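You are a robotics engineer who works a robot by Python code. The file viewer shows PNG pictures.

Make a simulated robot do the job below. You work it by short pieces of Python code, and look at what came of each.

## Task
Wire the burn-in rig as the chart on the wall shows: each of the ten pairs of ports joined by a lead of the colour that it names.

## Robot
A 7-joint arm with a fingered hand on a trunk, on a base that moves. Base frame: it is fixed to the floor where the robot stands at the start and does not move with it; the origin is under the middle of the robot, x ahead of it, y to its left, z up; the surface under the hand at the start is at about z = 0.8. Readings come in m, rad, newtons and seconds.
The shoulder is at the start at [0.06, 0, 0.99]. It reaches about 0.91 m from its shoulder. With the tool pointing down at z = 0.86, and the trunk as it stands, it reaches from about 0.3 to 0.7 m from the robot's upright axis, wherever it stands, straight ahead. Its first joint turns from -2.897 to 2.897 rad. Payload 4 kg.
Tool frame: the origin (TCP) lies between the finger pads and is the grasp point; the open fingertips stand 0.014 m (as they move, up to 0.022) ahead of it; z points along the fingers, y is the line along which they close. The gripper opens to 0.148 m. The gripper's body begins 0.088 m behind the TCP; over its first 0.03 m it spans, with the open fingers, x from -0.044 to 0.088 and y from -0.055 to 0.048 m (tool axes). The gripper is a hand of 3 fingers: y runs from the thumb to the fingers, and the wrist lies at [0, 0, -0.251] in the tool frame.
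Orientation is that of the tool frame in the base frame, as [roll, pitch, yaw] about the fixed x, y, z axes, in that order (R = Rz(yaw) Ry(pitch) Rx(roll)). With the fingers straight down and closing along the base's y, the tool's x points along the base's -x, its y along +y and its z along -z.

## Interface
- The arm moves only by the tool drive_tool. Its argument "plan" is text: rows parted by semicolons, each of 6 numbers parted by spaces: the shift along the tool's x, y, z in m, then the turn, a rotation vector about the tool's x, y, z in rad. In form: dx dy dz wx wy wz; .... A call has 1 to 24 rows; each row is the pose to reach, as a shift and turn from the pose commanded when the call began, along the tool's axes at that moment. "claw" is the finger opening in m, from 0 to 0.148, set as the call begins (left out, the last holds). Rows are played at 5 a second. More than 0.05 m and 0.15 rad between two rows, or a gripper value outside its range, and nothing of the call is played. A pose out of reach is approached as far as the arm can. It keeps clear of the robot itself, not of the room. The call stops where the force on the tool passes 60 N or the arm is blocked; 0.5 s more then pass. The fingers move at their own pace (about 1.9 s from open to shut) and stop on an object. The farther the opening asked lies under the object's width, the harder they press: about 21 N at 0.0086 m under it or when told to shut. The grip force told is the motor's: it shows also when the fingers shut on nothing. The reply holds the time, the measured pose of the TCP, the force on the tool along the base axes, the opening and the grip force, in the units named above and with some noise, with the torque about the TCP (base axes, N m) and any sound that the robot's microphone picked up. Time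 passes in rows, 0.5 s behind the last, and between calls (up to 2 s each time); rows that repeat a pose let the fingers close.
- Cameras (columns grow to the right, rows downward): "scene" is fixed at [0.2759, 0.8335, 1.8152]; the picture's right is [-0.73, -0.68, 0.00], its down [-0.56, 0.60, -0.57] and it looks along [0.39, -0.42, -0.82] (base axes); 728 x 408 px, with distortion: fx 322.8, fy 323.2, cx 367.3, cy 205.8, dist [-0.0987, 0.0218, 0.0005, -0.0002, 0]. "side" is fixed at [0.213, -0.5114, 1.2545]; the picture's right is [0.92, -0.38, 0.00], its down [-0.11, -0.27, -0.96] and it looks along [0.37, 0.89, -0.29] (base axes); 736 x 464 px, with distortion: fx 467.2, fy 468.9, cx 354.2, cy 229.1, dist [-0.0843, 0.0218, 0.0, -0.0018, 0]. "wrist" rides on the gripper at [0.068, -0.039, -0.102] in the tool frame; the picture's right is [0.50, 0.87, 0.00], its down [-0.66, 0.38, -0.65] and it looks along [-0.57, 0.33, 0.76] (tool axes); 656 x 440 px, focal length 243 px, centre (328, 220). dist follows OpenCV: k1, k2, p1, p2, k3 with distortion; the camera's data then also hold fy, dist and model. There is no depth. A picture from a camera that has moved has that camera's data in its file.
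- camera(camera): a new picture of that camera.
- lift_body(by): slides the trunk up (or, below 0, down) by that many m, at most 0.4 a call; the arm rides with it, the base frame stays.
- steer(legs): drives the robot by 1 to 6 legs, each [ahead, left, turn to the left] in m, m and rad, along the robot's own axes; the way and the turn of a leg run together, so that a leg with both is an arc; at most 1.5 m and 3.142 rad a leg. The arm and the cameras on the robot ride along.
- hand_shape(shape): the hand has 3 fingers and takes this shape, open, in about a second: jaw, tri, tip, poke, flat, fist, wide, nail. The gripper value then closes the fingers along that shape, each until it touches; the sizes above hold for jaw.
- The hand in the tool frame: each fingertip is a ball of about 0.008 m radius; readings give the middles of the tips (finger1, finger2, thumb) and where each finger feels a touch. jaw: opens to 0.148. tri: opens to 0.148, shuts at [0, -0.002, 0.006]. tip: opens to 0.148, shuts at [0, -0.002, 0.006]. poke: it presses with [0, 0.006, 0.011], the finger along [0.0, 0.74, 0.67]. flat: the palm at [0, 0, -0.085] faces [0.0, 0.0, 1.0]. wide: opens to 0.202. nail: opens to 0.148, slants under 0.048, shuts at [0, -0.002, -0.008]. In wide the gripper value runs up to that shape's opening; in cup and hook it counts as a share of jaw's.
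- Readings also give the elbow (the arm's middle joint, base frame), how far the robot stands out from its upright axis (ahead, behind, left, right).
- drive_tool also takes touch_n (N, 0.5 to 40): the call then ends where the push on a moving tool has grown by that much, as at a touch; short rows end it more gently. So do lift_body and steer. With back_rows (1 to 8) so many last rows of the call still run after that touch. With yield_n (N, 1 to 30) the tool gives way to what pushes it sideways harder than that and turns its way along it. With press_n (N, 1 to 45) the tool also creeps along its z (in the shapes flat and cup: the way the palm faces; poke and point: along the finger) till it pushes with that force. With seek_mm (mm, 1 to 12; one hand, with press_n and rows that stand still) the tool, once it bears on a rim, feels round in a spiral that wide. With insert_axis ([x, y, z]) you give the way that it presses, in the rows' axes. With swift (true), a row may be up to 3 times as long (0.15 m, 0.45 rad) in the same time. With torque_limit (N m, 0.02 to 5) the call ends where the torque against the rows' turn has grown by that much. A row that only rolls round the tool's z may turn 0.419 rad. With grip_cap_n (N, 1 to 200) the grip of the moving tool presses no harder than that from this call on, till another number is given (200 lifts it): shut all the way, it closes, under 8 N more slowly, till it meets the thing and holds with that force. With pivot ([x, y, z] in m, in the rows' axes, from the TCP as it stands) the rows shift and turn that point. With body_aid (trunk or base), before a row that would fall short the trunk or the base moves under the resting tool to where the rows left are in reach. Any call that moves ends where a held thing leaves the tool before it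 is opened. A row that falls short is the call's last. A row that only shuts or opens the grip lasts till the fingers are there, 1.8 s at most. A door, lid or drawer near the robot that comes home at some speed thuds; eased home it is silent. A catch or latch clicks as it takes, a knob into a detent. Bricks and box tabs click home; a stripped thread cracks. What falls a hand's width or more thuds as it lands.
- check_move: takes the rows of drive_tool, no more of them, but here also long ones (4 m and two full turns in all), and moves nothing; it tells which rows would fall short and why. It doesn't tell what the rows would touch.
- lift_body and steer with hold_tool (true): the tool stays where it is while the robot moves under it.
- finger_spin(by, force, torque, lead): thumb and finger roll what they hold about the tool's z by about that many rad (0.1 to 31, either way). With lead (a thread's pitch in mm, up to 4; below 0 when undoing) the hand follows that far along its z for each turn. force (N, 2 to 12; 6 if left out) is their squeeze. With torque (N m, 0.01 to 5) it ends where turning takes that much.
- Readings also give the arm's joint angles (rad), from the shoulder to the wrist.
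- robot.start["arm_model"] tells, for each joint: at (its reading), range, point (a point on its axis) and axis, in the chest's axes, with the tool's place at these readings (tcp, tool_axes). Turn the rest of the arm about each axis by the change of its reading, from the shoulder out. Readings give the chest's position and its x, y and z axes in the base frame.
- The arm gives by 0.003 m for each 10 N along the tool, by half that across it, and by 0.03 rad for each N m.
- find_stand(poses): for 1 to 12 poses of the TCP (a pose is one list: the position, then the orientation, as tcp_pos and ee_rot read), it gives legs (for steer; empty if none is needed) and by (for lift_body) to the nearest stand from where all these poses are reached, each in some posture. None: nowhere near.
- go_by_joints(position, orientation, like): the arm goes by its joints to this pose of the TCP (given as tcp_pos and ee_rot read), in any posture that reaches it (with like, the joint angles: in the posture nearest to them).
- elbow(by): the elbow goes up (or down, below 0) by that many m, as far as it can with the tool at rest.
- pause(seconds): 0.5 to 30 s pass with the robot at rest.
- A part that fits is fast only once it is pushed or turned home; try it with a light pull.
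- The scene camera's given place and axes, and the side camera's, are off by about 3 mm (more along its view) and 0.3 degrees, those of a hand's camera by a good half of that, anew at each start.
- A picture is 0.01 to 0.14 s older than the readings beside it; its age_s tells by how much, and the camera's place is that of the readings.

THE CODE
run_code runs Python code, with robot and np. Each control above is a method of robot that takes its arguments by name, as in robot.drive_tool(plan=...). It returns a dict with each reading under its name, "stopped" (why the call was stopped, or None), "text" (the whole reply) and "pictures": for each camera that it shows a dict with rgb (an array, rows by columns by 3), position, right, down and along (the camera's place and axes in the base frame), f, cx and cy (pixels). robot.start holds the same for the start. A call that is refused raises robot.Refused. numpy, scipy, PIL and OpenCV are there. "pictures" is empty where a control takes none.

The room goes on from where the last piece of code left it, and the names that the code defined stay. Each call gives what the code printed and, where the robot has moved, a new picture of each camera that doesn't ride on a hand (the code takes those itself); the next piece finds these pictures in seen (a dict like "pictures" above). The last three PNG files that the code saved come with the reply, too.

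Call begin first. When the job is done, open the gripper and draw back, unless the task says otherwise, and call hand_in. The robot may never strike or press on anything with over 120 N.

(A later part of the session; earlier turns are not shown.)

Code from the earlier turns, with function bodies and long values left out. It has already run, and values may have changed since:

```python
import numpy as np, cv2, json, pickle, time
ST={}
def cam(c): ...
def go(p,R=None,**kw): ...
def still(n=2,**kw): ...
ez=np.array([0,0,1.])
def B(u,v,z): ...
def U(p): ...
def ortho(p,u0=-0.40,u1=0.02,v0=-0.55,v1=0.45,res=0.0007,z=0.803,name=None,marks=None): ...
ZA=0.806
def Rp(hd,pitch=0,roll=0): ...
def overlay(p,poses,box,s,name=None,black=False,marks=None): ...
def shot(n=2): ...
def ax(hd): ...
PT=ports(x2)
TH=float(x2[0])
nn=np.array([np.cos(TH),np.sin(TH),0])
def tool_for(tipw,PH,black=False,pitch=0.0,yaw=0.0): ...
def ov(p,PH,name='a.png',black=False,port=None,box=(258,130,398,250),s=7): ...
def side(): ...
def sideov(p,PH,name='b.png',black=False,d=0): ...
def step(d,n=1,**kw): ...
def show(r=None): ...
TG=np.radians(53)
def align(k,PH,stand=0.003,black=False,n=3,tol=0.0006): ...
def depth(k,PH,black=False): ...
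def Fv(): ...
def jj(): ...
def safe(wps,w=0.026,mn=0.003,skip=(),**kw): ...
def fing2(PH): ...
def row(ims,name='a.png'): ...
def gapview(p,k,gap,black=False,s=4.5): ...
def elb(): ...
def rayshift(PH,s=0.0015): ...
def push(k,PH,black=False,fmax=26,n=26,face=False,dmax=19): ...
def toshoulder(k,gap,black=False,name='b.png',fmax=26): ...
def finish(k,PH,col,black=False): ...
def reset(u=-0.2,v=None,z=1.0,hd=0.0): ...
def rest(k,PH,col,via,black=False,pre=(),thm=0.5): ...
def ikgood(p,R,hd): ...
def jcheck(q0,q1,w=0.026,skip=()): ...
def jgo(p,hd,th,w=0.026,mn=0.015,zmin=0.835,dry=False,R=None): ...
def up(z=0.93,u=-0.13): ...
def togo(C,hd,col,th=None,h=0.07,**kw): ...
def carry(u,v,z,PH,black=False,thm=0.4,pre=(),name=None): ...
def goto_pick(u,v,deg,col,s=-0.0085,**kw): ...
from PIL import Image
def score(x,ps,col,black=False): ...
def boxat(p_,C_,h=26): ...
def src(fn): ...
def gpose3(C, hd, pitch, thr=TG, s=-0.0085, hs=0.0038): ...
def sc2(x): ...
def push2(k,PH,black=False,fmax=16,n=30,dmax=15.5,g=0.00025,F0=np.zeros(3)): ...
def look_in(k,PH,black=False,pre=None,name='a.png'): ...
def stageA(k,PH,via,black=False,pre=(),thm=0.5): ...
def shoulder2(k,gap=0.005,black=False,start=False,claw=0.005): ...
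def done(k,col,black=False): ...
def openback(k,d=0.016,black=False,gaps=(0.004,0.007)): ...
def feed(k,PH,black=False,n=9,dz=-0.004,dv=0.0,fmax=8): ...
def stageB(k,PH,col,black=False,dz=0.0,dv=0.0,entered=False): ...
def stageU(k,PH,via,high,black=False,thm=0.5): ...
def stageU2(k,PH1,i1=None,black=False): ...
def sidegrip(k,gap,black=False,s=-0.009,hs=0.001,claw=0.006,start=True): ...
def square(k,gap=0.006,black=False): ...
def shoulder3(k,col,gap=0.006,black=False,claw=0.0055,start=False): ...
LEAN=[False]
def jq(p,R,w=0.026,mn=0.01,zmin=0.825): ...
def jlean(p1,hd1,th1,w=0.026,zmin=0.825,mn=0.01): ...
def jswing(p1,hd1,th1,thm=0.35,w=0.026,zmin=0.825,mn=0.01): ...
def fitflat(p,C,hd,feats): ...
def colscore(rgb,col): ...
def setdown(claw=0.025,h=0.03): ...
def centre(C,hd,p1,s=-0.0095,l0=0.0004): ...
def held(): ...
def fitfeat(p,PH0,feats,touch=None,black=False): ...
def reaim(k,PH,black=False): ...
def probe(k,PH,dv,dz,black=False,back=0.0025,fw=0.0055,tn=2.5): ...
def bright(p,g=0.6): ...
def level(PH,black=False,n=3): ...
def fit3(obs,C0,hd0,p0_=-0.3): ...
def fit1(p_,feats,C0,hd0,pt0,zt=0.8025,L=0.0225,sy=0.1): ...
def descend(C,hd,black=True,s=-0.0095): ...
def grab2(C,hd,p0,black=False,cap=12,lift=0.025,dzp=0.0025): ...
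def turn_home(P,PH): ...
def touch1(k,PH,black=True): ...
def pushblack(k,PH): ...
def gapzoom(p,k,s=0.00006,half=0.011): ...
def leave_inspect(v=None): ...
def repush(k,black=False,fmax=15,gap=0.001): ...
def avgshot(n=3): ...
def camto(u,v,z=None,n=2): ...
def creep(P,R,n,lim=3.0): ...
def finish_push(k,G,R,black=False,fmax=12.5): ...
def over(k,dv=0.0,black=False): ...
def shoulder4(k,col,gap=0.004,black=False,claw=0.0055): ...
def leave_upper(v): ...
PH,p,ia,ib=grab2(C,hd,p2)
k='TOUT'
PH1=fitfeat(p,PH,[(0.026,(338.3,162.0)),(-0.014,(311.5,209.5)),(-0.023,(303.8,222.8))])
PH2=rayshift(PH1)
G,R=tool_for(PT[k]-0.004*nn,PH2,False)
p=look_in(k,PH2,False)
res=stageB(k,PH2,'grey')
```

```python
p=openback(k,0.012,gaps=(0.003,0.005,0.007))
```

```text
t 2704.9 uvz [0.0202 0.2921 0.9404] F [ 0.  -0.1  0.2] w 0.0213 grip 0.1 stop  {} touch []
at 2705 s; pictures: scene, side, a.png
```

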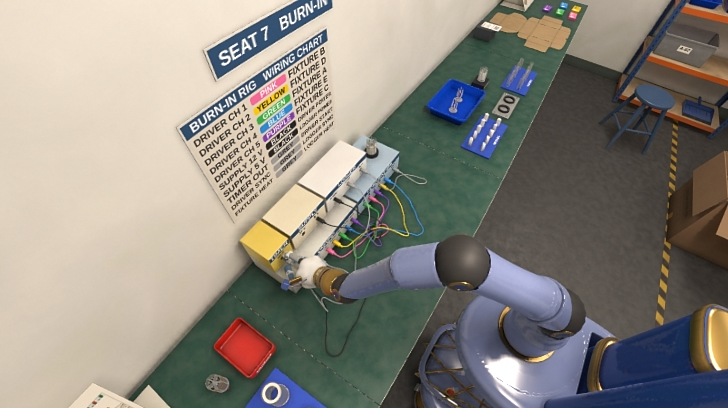

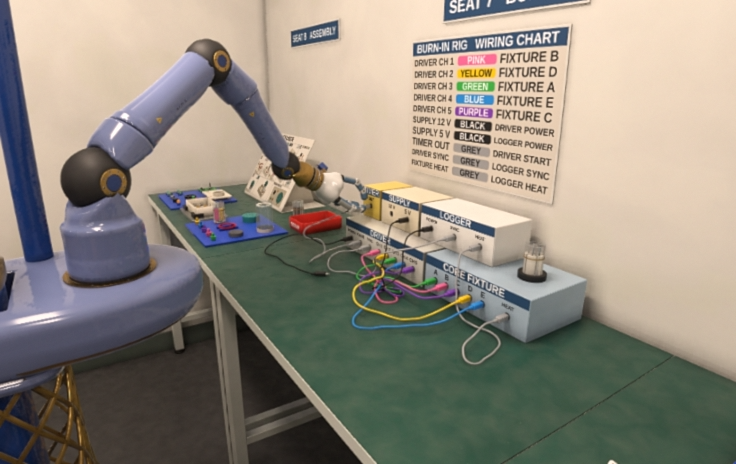

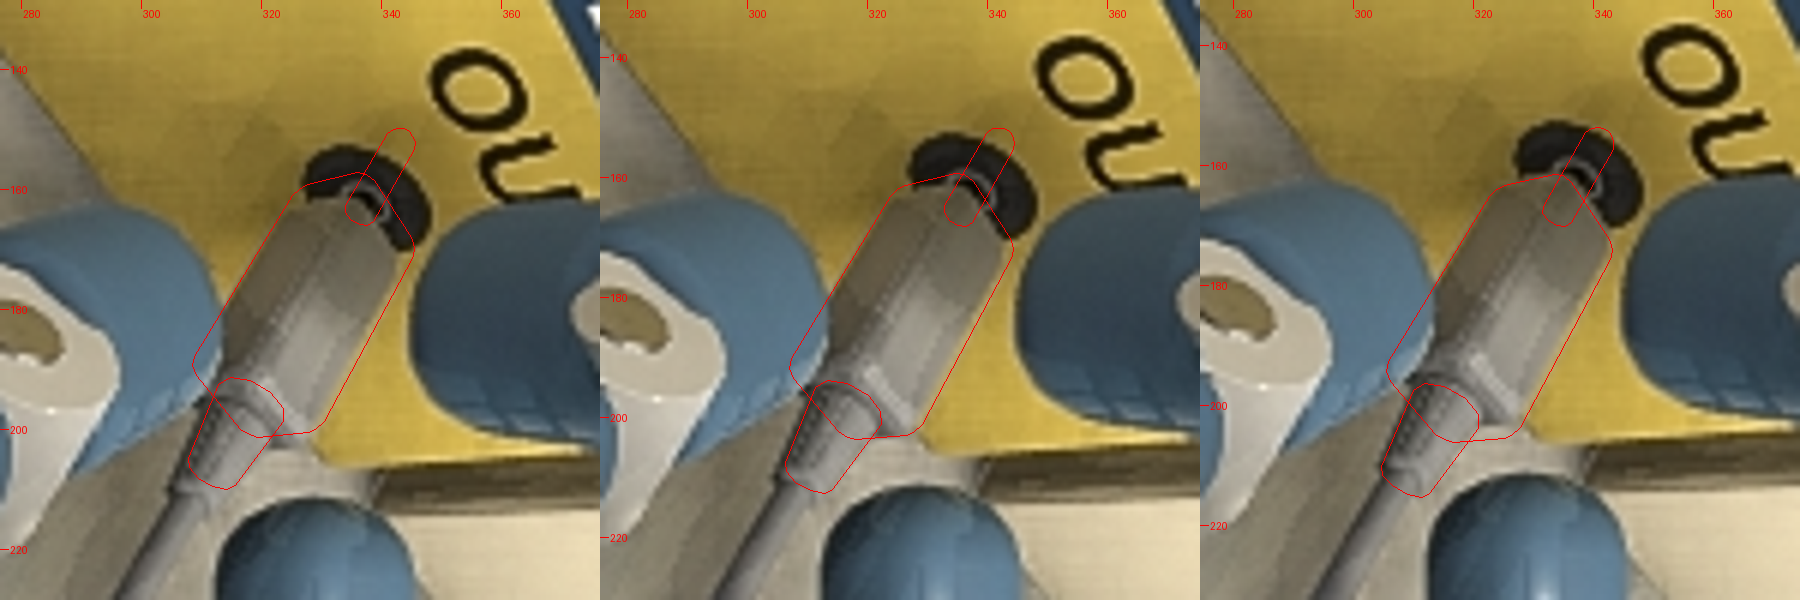

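```python
still(1,grip_cap_n=200); square(k,0.005); res=shoulder4(k,'grey',gap=0.005); print(res)
```

```text
t 2709.1 uvz [0.0216 0.2893 0.9322] F [ 0.2 -0.   0.6] w 0.0213 grip 0.1 stop  {} touch []
w 0.0075 grip 4.7 F [-1.3  0.1  1. ] tips [[-7.1, -0.2, 13.1], [-18.3, -10.1, -0.7], [-17.6, 9.6, -1.7]] touch [[-0.9, 0.4, 6.0], [-15.3, -5.5, -1.3], [-13.3, 4.7, -1.7]]
snap 6.3:-3,-0.2,1.0 | 6.8:-6,-0.1,0.4 | 10.1:-10,0.1,0.9 | 10.6:-10,0.1,0.1 | 9.0:-11,-0.3,0.5 | 11.4:-8,-0.0,1.3 | 12.8:-10,0.7,1.6 [snap] w 0.009
force 11.8:-8,-0.1,1.2 | 13.9:-10,-0.4,0.0 | 14.2:-12,-1.9,0.4 | 14.4:-13,-1.4,-0.2 w 0.0083
w 0.0083 grip 4.8 F [-13.1  -1.4  -0.2] tips [[-9.1, -0.2, 11.3], [-19.1, -10.6, -2.3], [-17.7, 10.1, -1.9]] touch [[-4.5, 1.9, 3.4], [-14.6, -7.0, -1.5], [-15.5, 5.4, -2.1]]
t 2721.2 uvz [0.0228 0.2895 0.933 ] F [ 0.2 -0.1  0. ] w 0.0229 grip 0.1 stop  {} touch []
t 2722.4 uvz [0.0122 0.2903 0.9556] F [-0.2 -0.2  1. ] w 0.0229 grip 0.0 stop  {} touch []
snap
at 2724 s; pictures: scene, side, b.png, a.png
```

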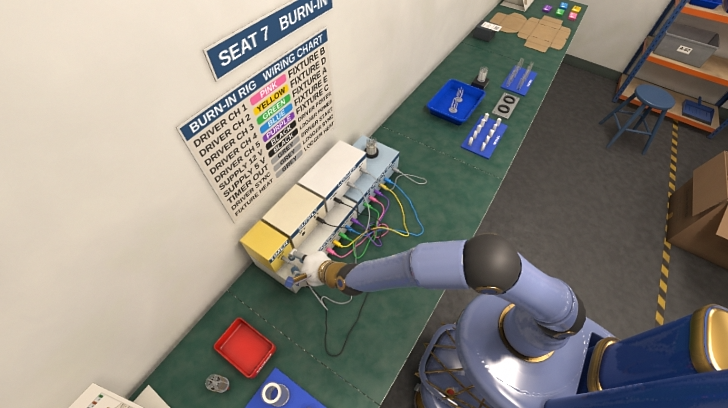

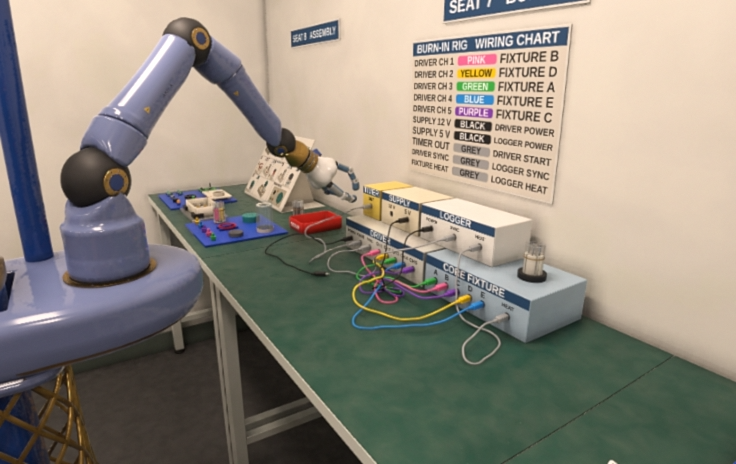

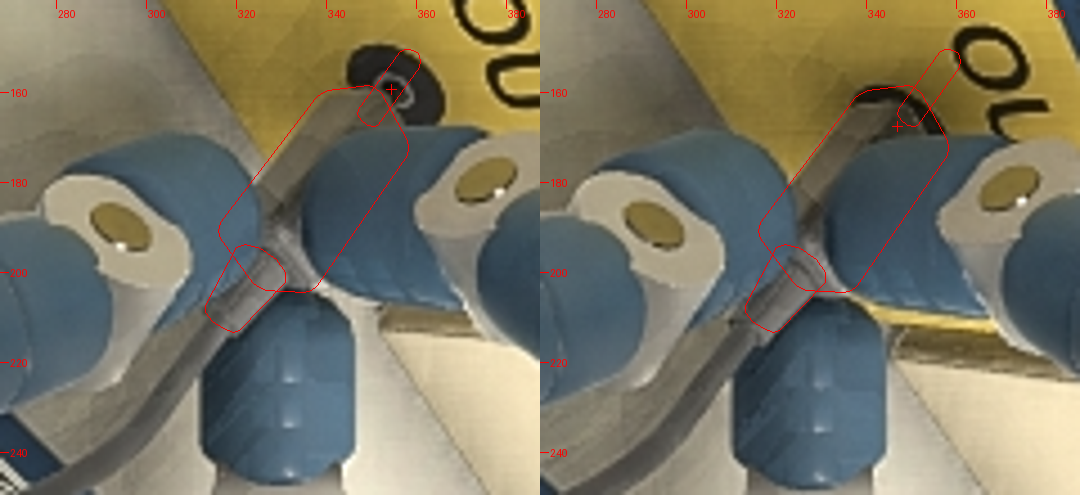

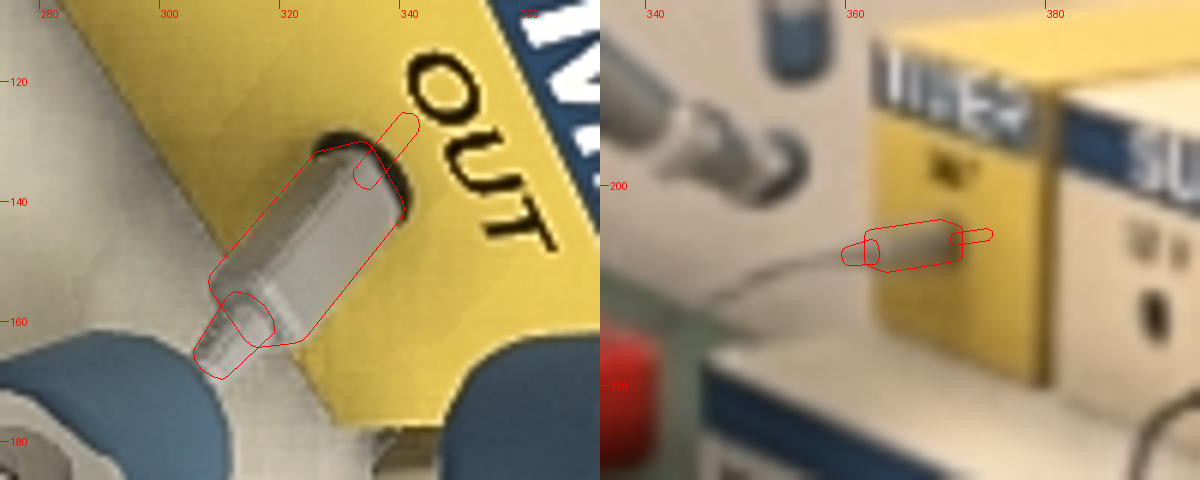

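```python
safe([(B(-0.06,0.27,1.0),ST['R'])],w=0.023); jswing(B(-0.14,0.03,1.0),TH,TG); jj()
ortho(cam('scene'),name='a.png',v0=-0.1,v1=0.5)
b=side(); Image.fromarray(b['rgb'][180:310,240:420]).resize((1080,780),Image.BICUBIC).save('b.png')
```

```text
q [0.302, 0.271, 0.072, 2.382, -0.394, -0.45, 1.253] elbow [-0.52  0.06  1.42]
at 2726 s; pictures: scene, side, a.png, b.png
```

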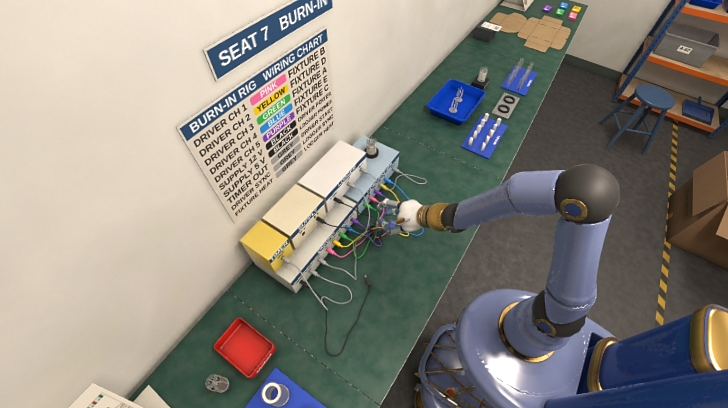

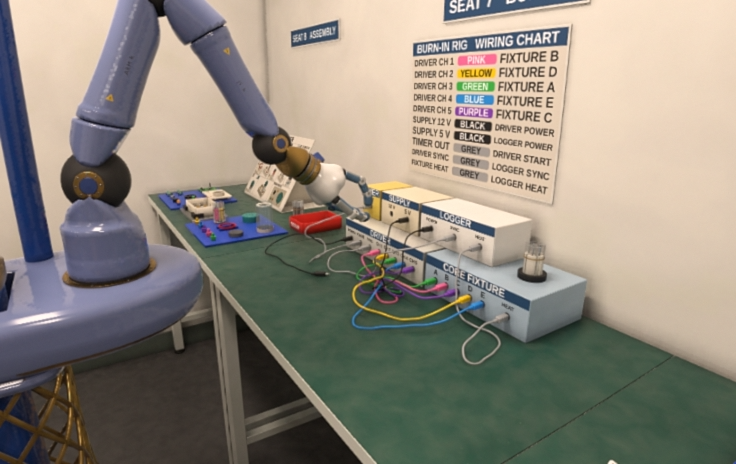

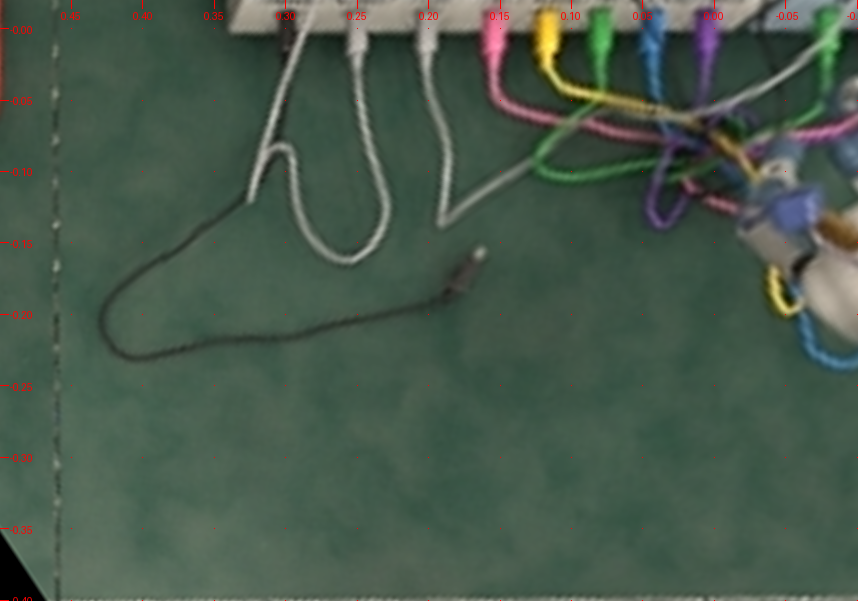

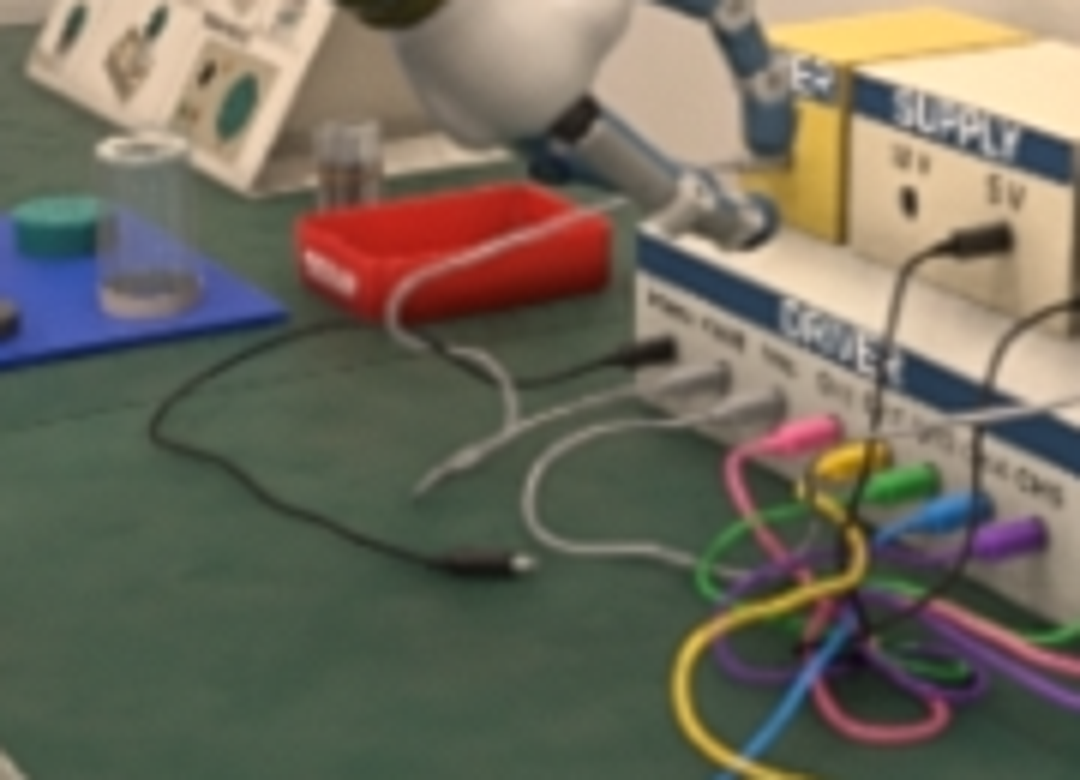

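```python
jswing(B(-0.17,0.17,0.95),TH,TG); LEAN[0]=True
C,hd,p=togo(B(-0.172,0.173,ZA),TH+np.radians(-40),'black',name='b.png',rng=0.004,arng=0.12); jj()
overlay(bright(p),[(C,Rp(hd))],(258,90,358,180),8,'b.png',True); Image.fromarray(bright(p)['rgb']).resize((984,660)).save('a.png')
```

```text
fit [-0.1726  0.1727  0.806 ] -42.1 q 0.83
q [-0.62, 0.798, 0.021, 2.227, 1.424, -0.916, 0.894] elbow [-0.42  0.26  1.31]
at 2732 s; pictures: scene, side, b.png, a.png
```

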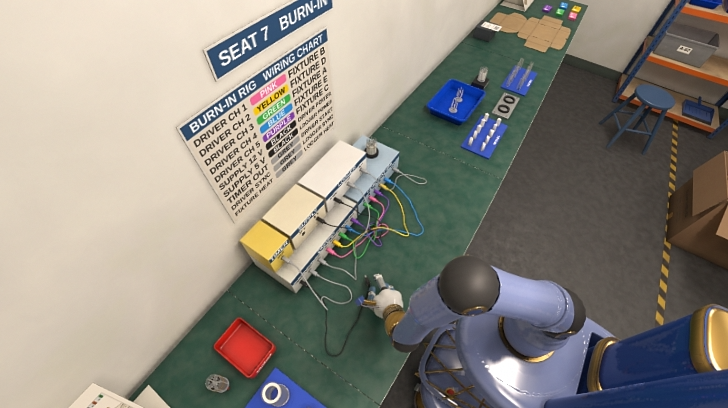

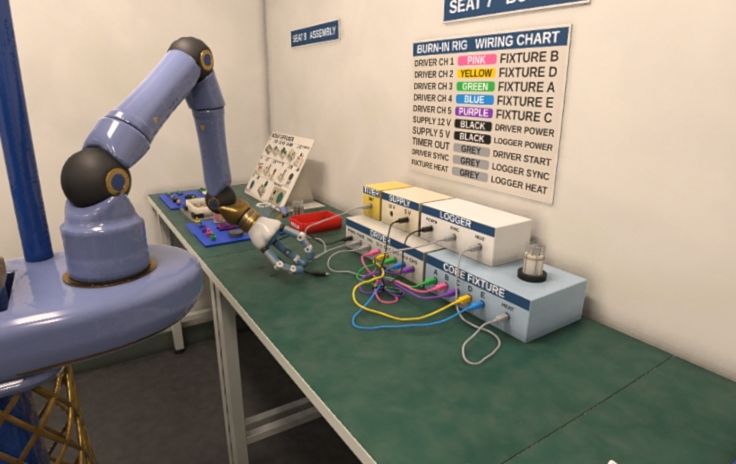

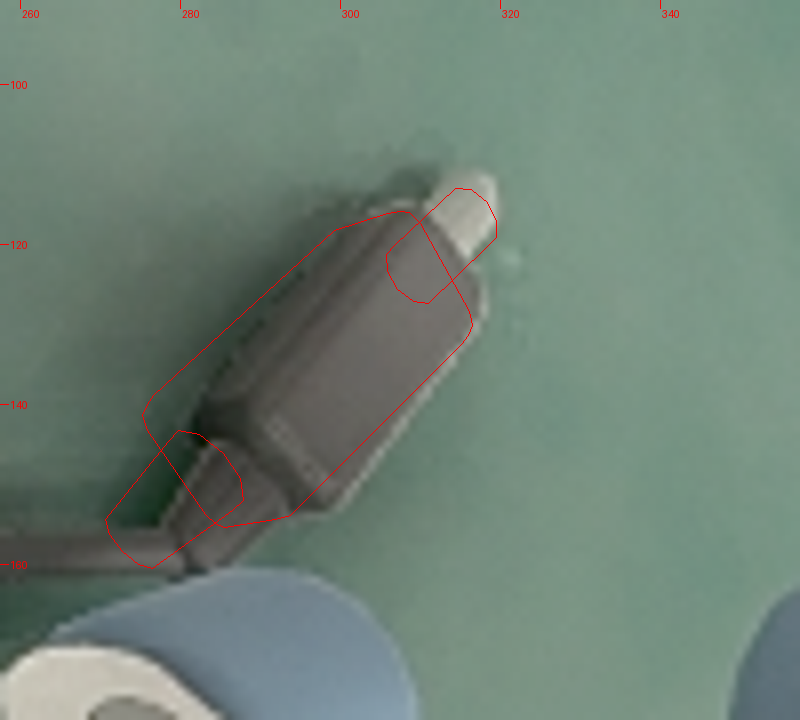

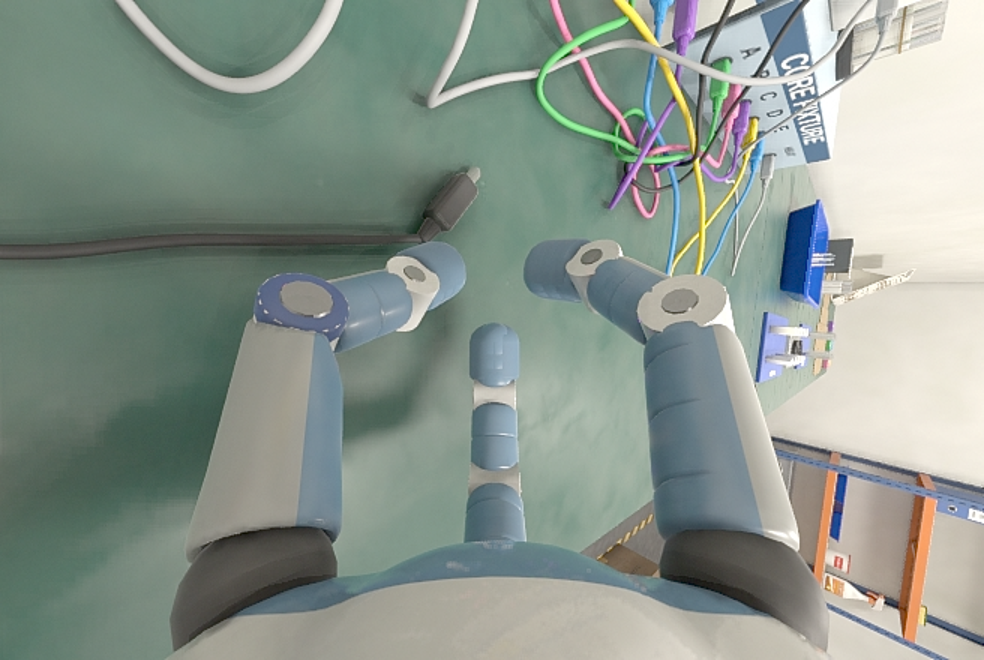

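```python
C,hd=fitflat(p,C,hd,[(0.0225,(316.3,114.6)),(-0.0135,(287.8,147.7)),(-0.023,(280.0,158.0))])
print(U(C),np.degrees(hd-TH))
p1=descend(C,hd,s=-0.008)
```

```text
res [ 0.9 -0.7  0.1  0.4 -0.7  0.2]
[-0.1714  0.1705  0.806 ] -37.40323825240484
t 2738.5 uvz [-0.1771  0.1756  0.8208] F [-0.1  1.4  2.3] w 0.0268 grip 0.2 stop  {} touch [0, 0, 1]
[[9.4, 0.3, 28.1], [-9.2, -17.9, 3.6], [-10.0, 17.4, 3.7]]
at 2739 s; pictures: scene, side, a.png
```

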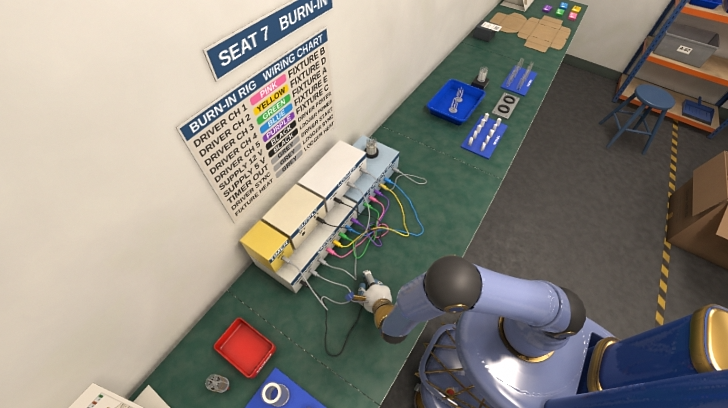

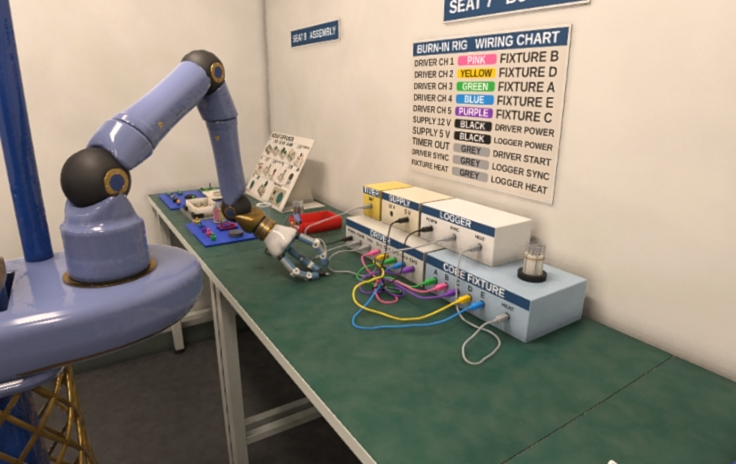

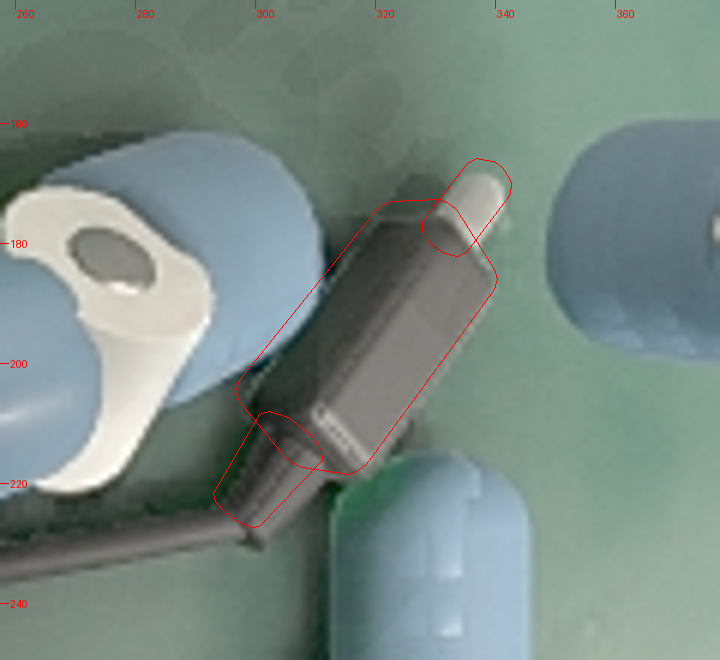

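```python
C=C-0.0012*ax(hd)[0]-0.0004*ax(hd)[1]
p2=centre(C,hd,p1,s=-0.010,l0=0)
PH,p,ia,ib=grab2(C,hd,p2,True,dzp=0.003); row([ia,ib]); show()
```

```text
shift -1.6 -0.1
[[9.1, 1.5, 28.4], [-9.5, -16.6, 3.9], [-8.5, 19.3, 3.8]]
w 0.0138 grip 11.0 F [-0.3  0.2  6.8] tips [[-4.9, 0.9, 13.1], [-7.8, -10.8, 1.6], [-8.4, 11.3, 3.2]] touch [[1.3, 2.3, 5.8], [-7.2, -5.6, 2.8], [-6.3, 6.3, 1.0]]
pinch at [-8.2  1.4  1.5]
w 0.0136 grip 12.4 F [-0.  -0.1  0.1] tips [[-6.8, 0.7, 11.8], [-7.6, -11.0, 1.4], [-7.6, 10.8, 2.2]] touch [[-3.6, 2.9, 3.7], [-8.2, -6.1, 1.2], [-8.3, 6.1, 1.6]]
t 2751.0 uvz [-0.1793  0.177   0.839 ] F [-0.  -0.1  0.1] w 0.0136 grip 12.4 stop  {} touch [1, 1, 1]
at 2751 s; pictures: scene, side, a.png
```

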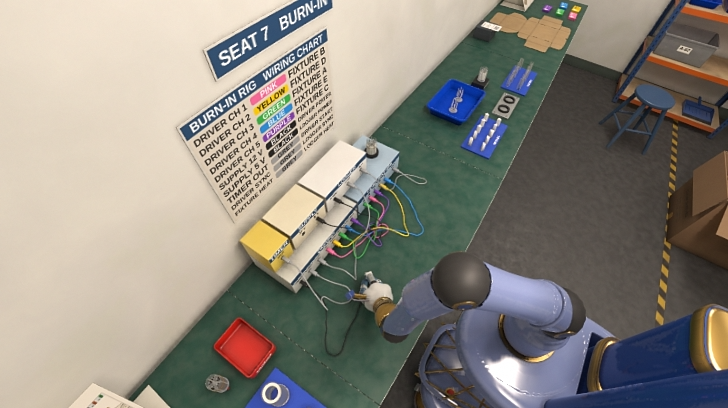

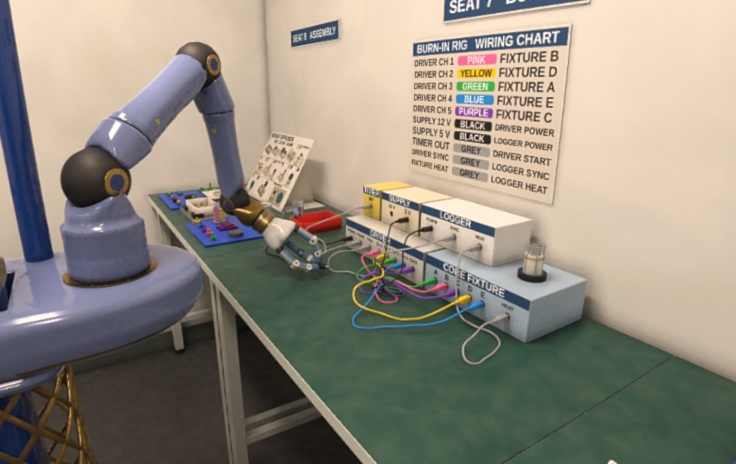

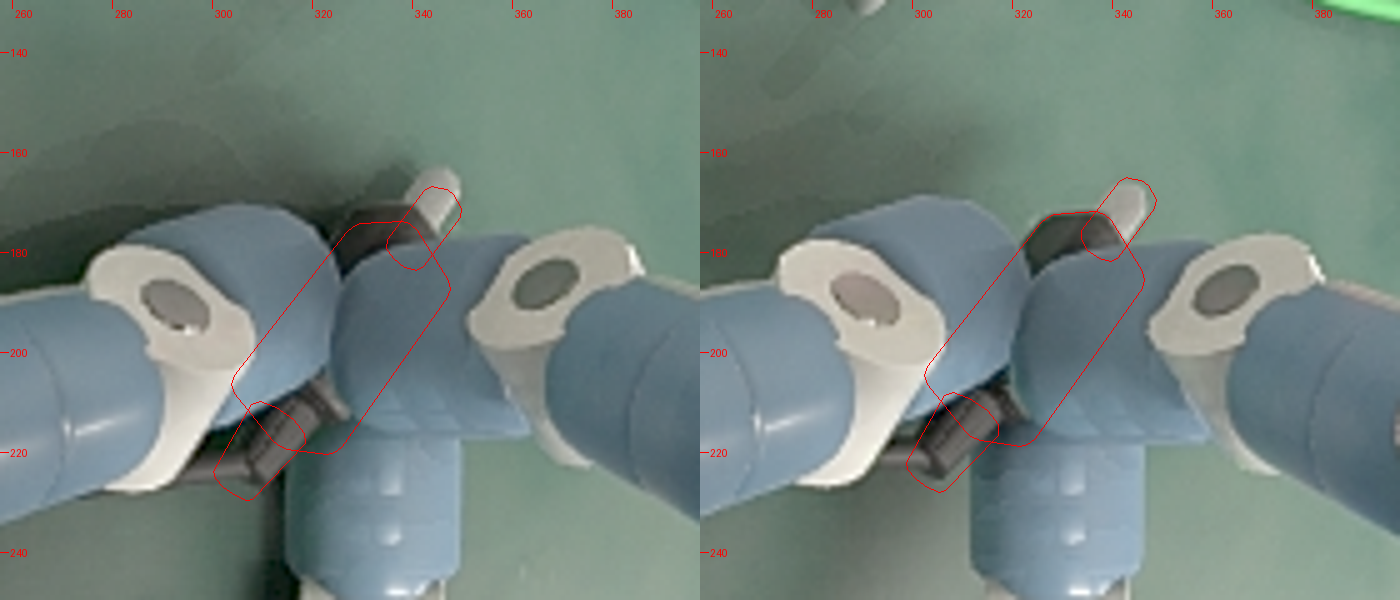

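```python
k='12V'
step(ez*0.06,5); jswing(B(-0.14,0.185,0.94),TH,TG,w=0.014); LEAN[0]=False; fing2(PH); jj(); assert held()
R=ST['R'].copy()
ok=creep(B(-0.035,0.185,1.0),R,8,lim=2.5); print(ok,Fv())
ok=creep(B(-0.05,0.189,0.965),R,3,lim=2.5); fing2(PH)
p=shot(); ov(bright(p),PH,'a.png',True,box=(290,150,370,240),s=8); sideov(p,PH,'b.png',True)
```

```text
w 0.0126 grip 11.8 F [-0.2  0.3  0.8] tips [[-4.8, 0.7, 11.0], [-8.1, -11.1, 1.9], [-7.7, 11.0, 1.6]] touch [[-3.7, 1.9, 4.9], [-8.4, -5.8, 1.9], [-8.1, 5.7, 1.1]]
q [-0.241, 0.466, 0.033, 2.379, 0.394, -0.649, 0.887] elbow [-0.47  0.15  1.39]
True [-0.4 -0.2 -0.1]
w 0.013 grip 12.2 F [-0.2 -0.4  0.2] tips [[-8.1, 0.0, 12.7], [-8.5, -12.1, 1.1], [-8.0, 11.4, 1.1]] touch [[-4.5, 1.3, 5.1], [-8.4, -6.5, 0.5], [-8.6, 5.4, 2.1]]
at 2768 s; pictures: scene, side, a.png, b.png
```

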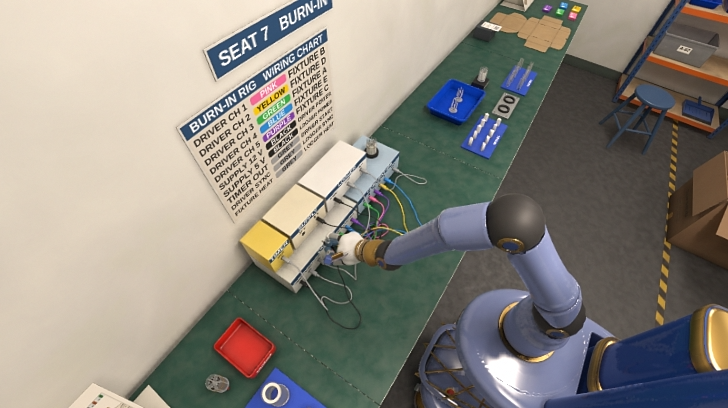

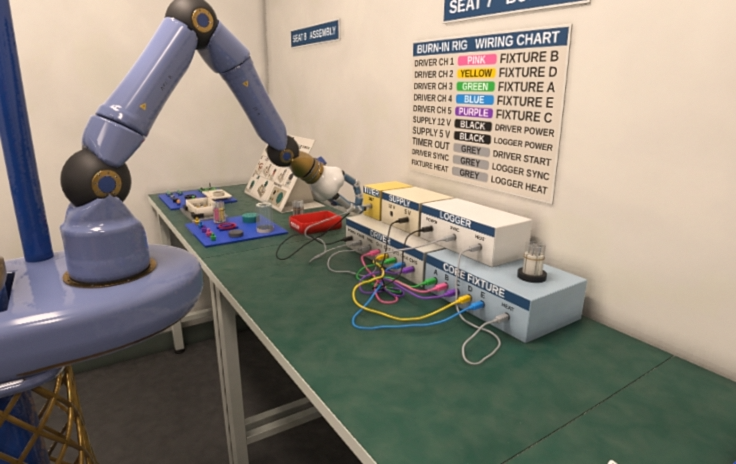

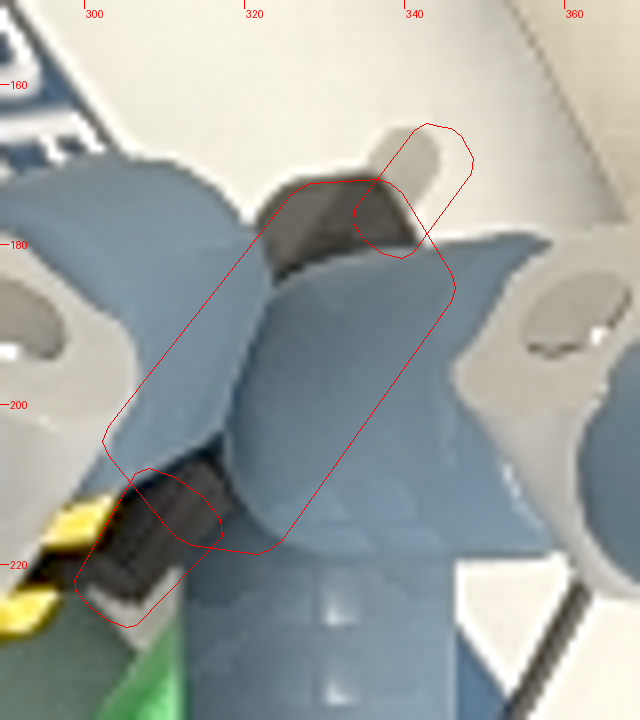

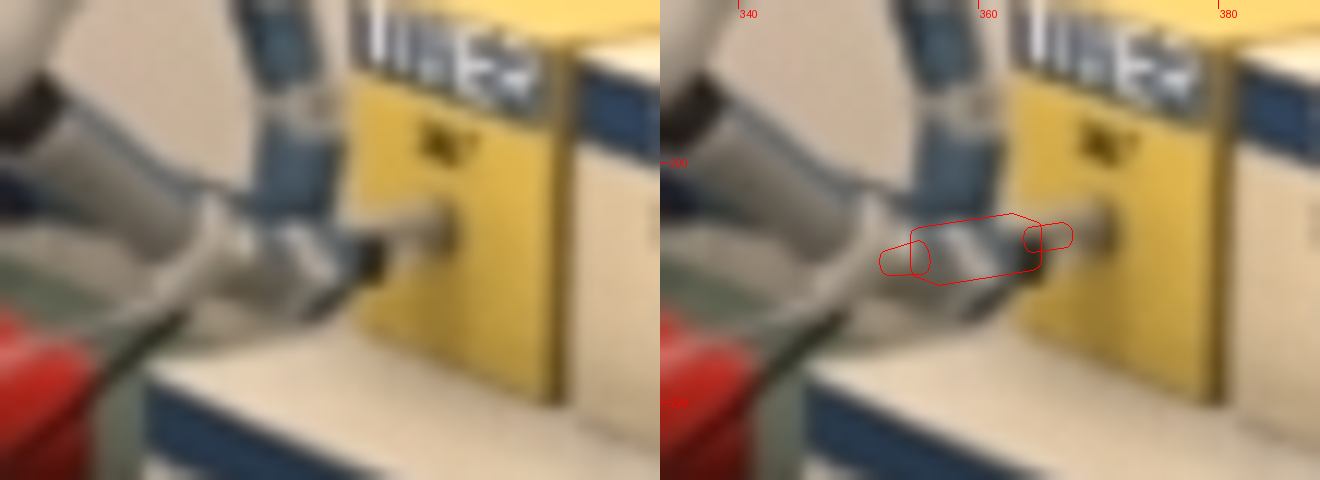

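```python
PH1=fitfeat(p,PH,[(0.0225,(340.3,168.8)),(-0.014,(313.0,208.5)),(-0.023,(303.5,221.3))],black=True)
ov(bright(p),PH1,'c.png',True,box=(290,150,370,240),s=8); sideov(p,PH1,'b.png',True)
G,R=tool_for(PT[k]-0.004*nn,PH1,True)
safe([(G-0.035*nn+0.012*ez,R),(G-0.012*nn,R)],w=0.014,step=0.008,astep=0.05,mn=0.0)
go(G-0.002*nn,R,step=0.005,quiet=True); align(k,PH1,0.004,True,n=3); show(); jj()
p=look_in(k,PH1,True)
```

```text
d [ 1.9 -0.  -2.5] [-2.3 -6.8] res [ 0.3 -0.1 -0.8  0.8  0.8 -0.5  0.5 -0.7  0.5 -0.3 -0.5] axis yaw,pitch [-2.5 -6.5] tip [-0.0151  0.1887  0.9503]
port seen off [ 0.  -0.4  0.7] tip err [-0.7  1.2  1.4]
port seen off [ 0.   0.9 -0.2] tip err [-0.2  0.5  0.2]
t 2773.9 uvz [0.0198 0.189  0.9372] F [-0.  -0.1 -0.4] w 0.0131 grip 12.4 stop  {} touch [1, 1, 1]
q [-0.136, 0.761, 0.049, 1.848, 0.281, -0.525, 0.838] elbow [-0.39  0.14  1.32]
w 0.0131 grip 11.7 F [ 0.1 -0.  -0.2] tips [[-10.9, 0.0, 12.5], [-10.2, -12.5, 2.5], [-10.5, 10.0, 3.1]] touch [[-8.5, 2.4, 6.3], [-10.5, -6.6, 2.2], [-10.7, 5.9, 2.5]]
at 2775 s; pictures: scene, side, c.png, b.png, a.png
```

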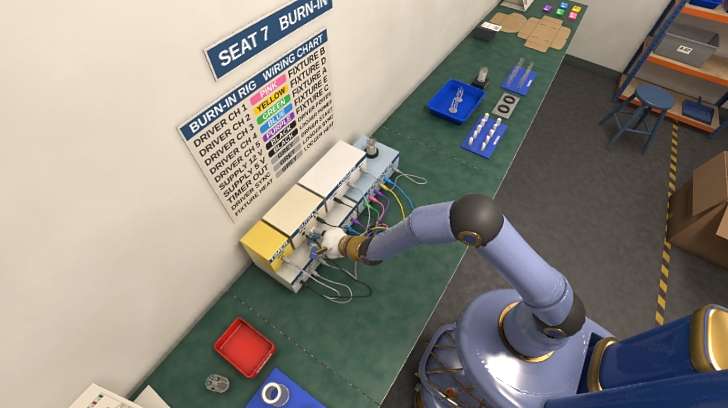

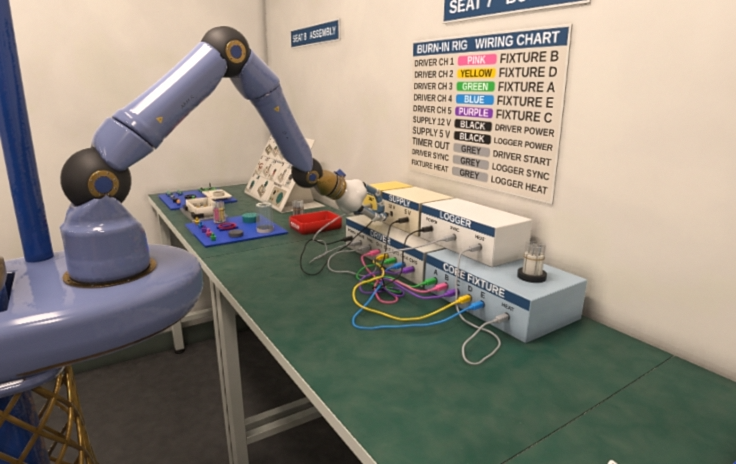

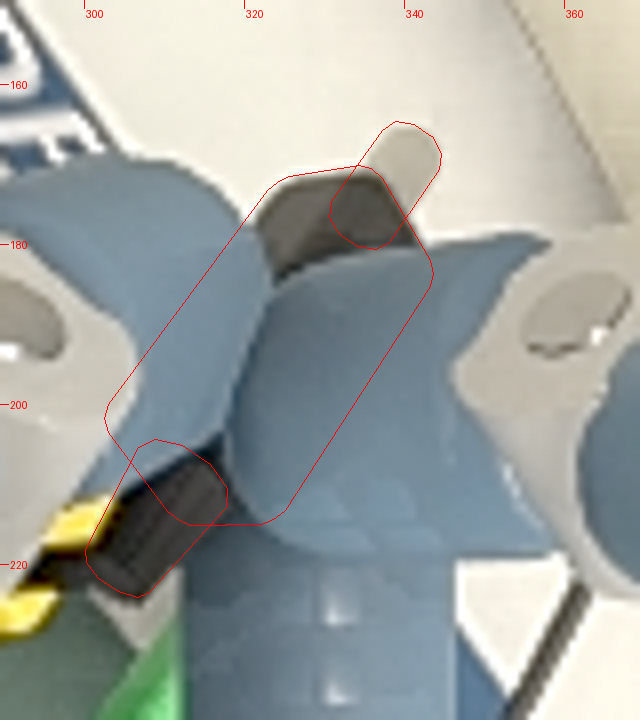

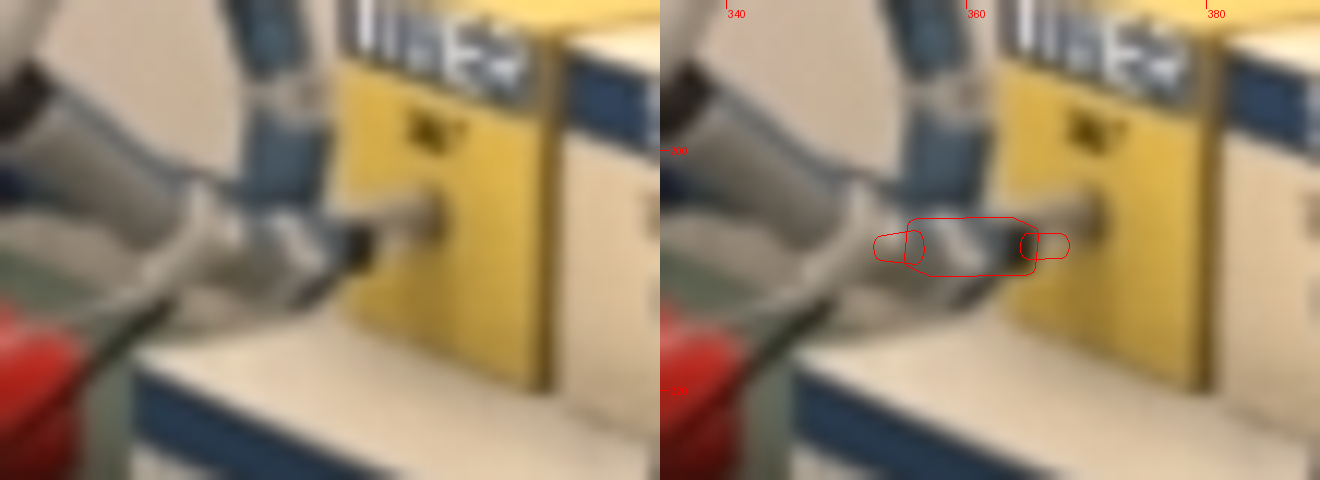

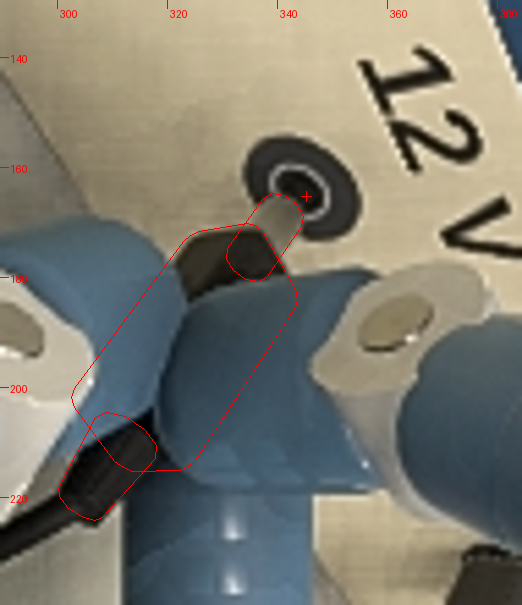

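```python
p=touch1(k,PH1)
```

```text
port seen off [-0.   0.7 -0.9] tip err [-2.6  0.1 -1.5]
port seen off [-0.  -0.2  0.8] tip err [-1.   0.8 -0.3]
port seen off [-0.  -0.1  0.2] tip err [ 1.7 -0.7  0. ]
True 1.8002125943239753 [ 0.7  0.2 -0.2]
w 0.0135 grip 12.2 F [ 0.7  0.2 -0.2] tips [[-10.1, 0.3, 13.1], [-10.3, -10.8, 2.5], [-10.7, 11.0, 3.2]] touch [[-9.5, 3.2, 5.9], [-10.1, -6.0, 3.1], [-9.9, 5.6, 2.0]]
at 2784 s; pictures: scene, side, a.png
```

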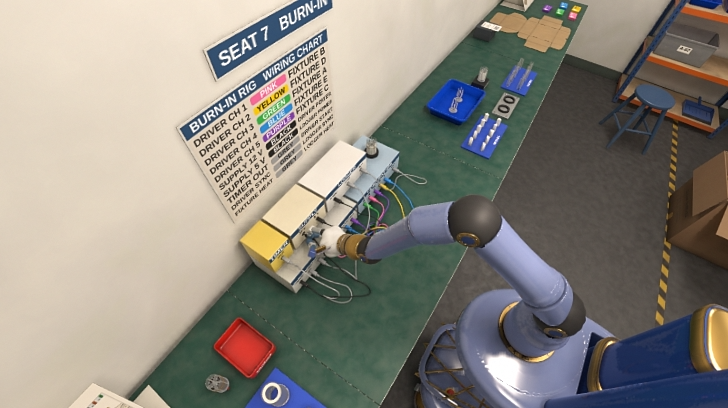

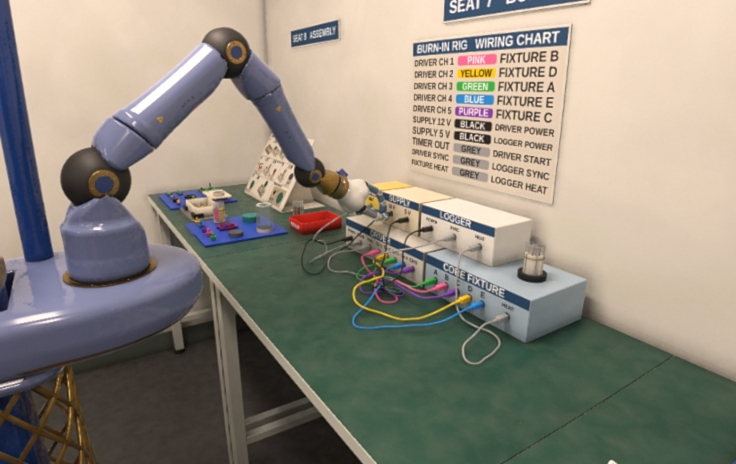

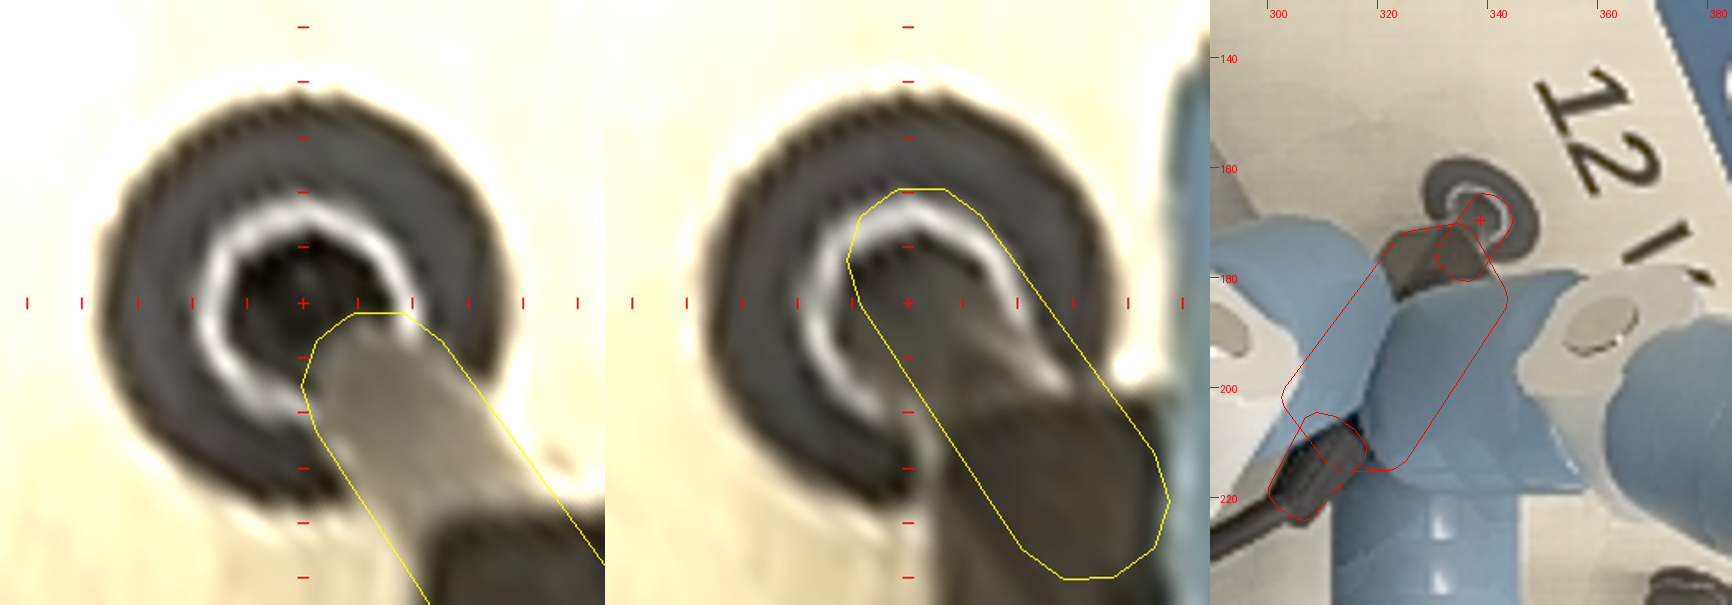

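```python
for i in range(4):
    r=step(0.0012*nn,1); print(round(depth(k,PH1,True),1),Fv(),r.get('heard'))
    if -Fv()[0]>7: break
res=push2(k,PH1,True,fmax=14.5,dmax=13.5,g=0.00015)
if res=='snap':
    push2(k,PH1,True,fmax=12.5,dmax=13,g=0.00015,n=5); fing2(PH1); done(k,'black',True)
else:
    p=shot(); row([ov(bright(p),PH1,None,True,k,box=(290,130,385,240),s=5),gapview(bright(p),k,0.005,True,s=5.5)]); fing2(PH1)
print(res)
```

```text
2.1 [-2.2  0.3  0.3] None
2.8 [-2.9 -0.2 -0.4] None
3.0 [-4.7 -0.1  1.1] None
4.8 [-6.2  0.7  0.3] None
snap 5.1:-6,0.2,0.6 | 5.2:-6,-0.1,0.5 | 6.3:-10,-0.5,1.4 | 7.7:-10,-0.2,-0.3 | 6.9:-11,0.6,2.4 | 9.3:-9,0.1,0.9 [snap] w 0.0133
limit 10.6:-9,0.9,0.5 | 12.2:-10,0.8,0.7 | 12.4:-11,0.7,-0.9 | 11.3:-12,0.1,0.4 | 11.3:-12,0.8,1.2 w 0.0141
w 0.0141 grip 12.1 F [-11.9   0.8   1.2] tips [[-11.0, 1.4, 12.9], [-11.3, -11.0, 3.7], [-10.7, 11.0, 3.2]] touch [[-7.0, 1.4, 5.6], [-10.3, -6.2, 2.4], [-10.6, 6.9, 2.8]]
t 2798.6 uvz [0.0294 0.1874 0.9374] F [0.  0.1 0.3] w 0.0222 grip 0.0 stop  {} touch []
t 2799.8 uvz [0.02   0.1887 0.9605] F [-0.5 -0.7 -0.3] w 0.0226 grip 0.1 stop  {} touch []
snap
at 2801 s; pictures: scene, side, a.png
```

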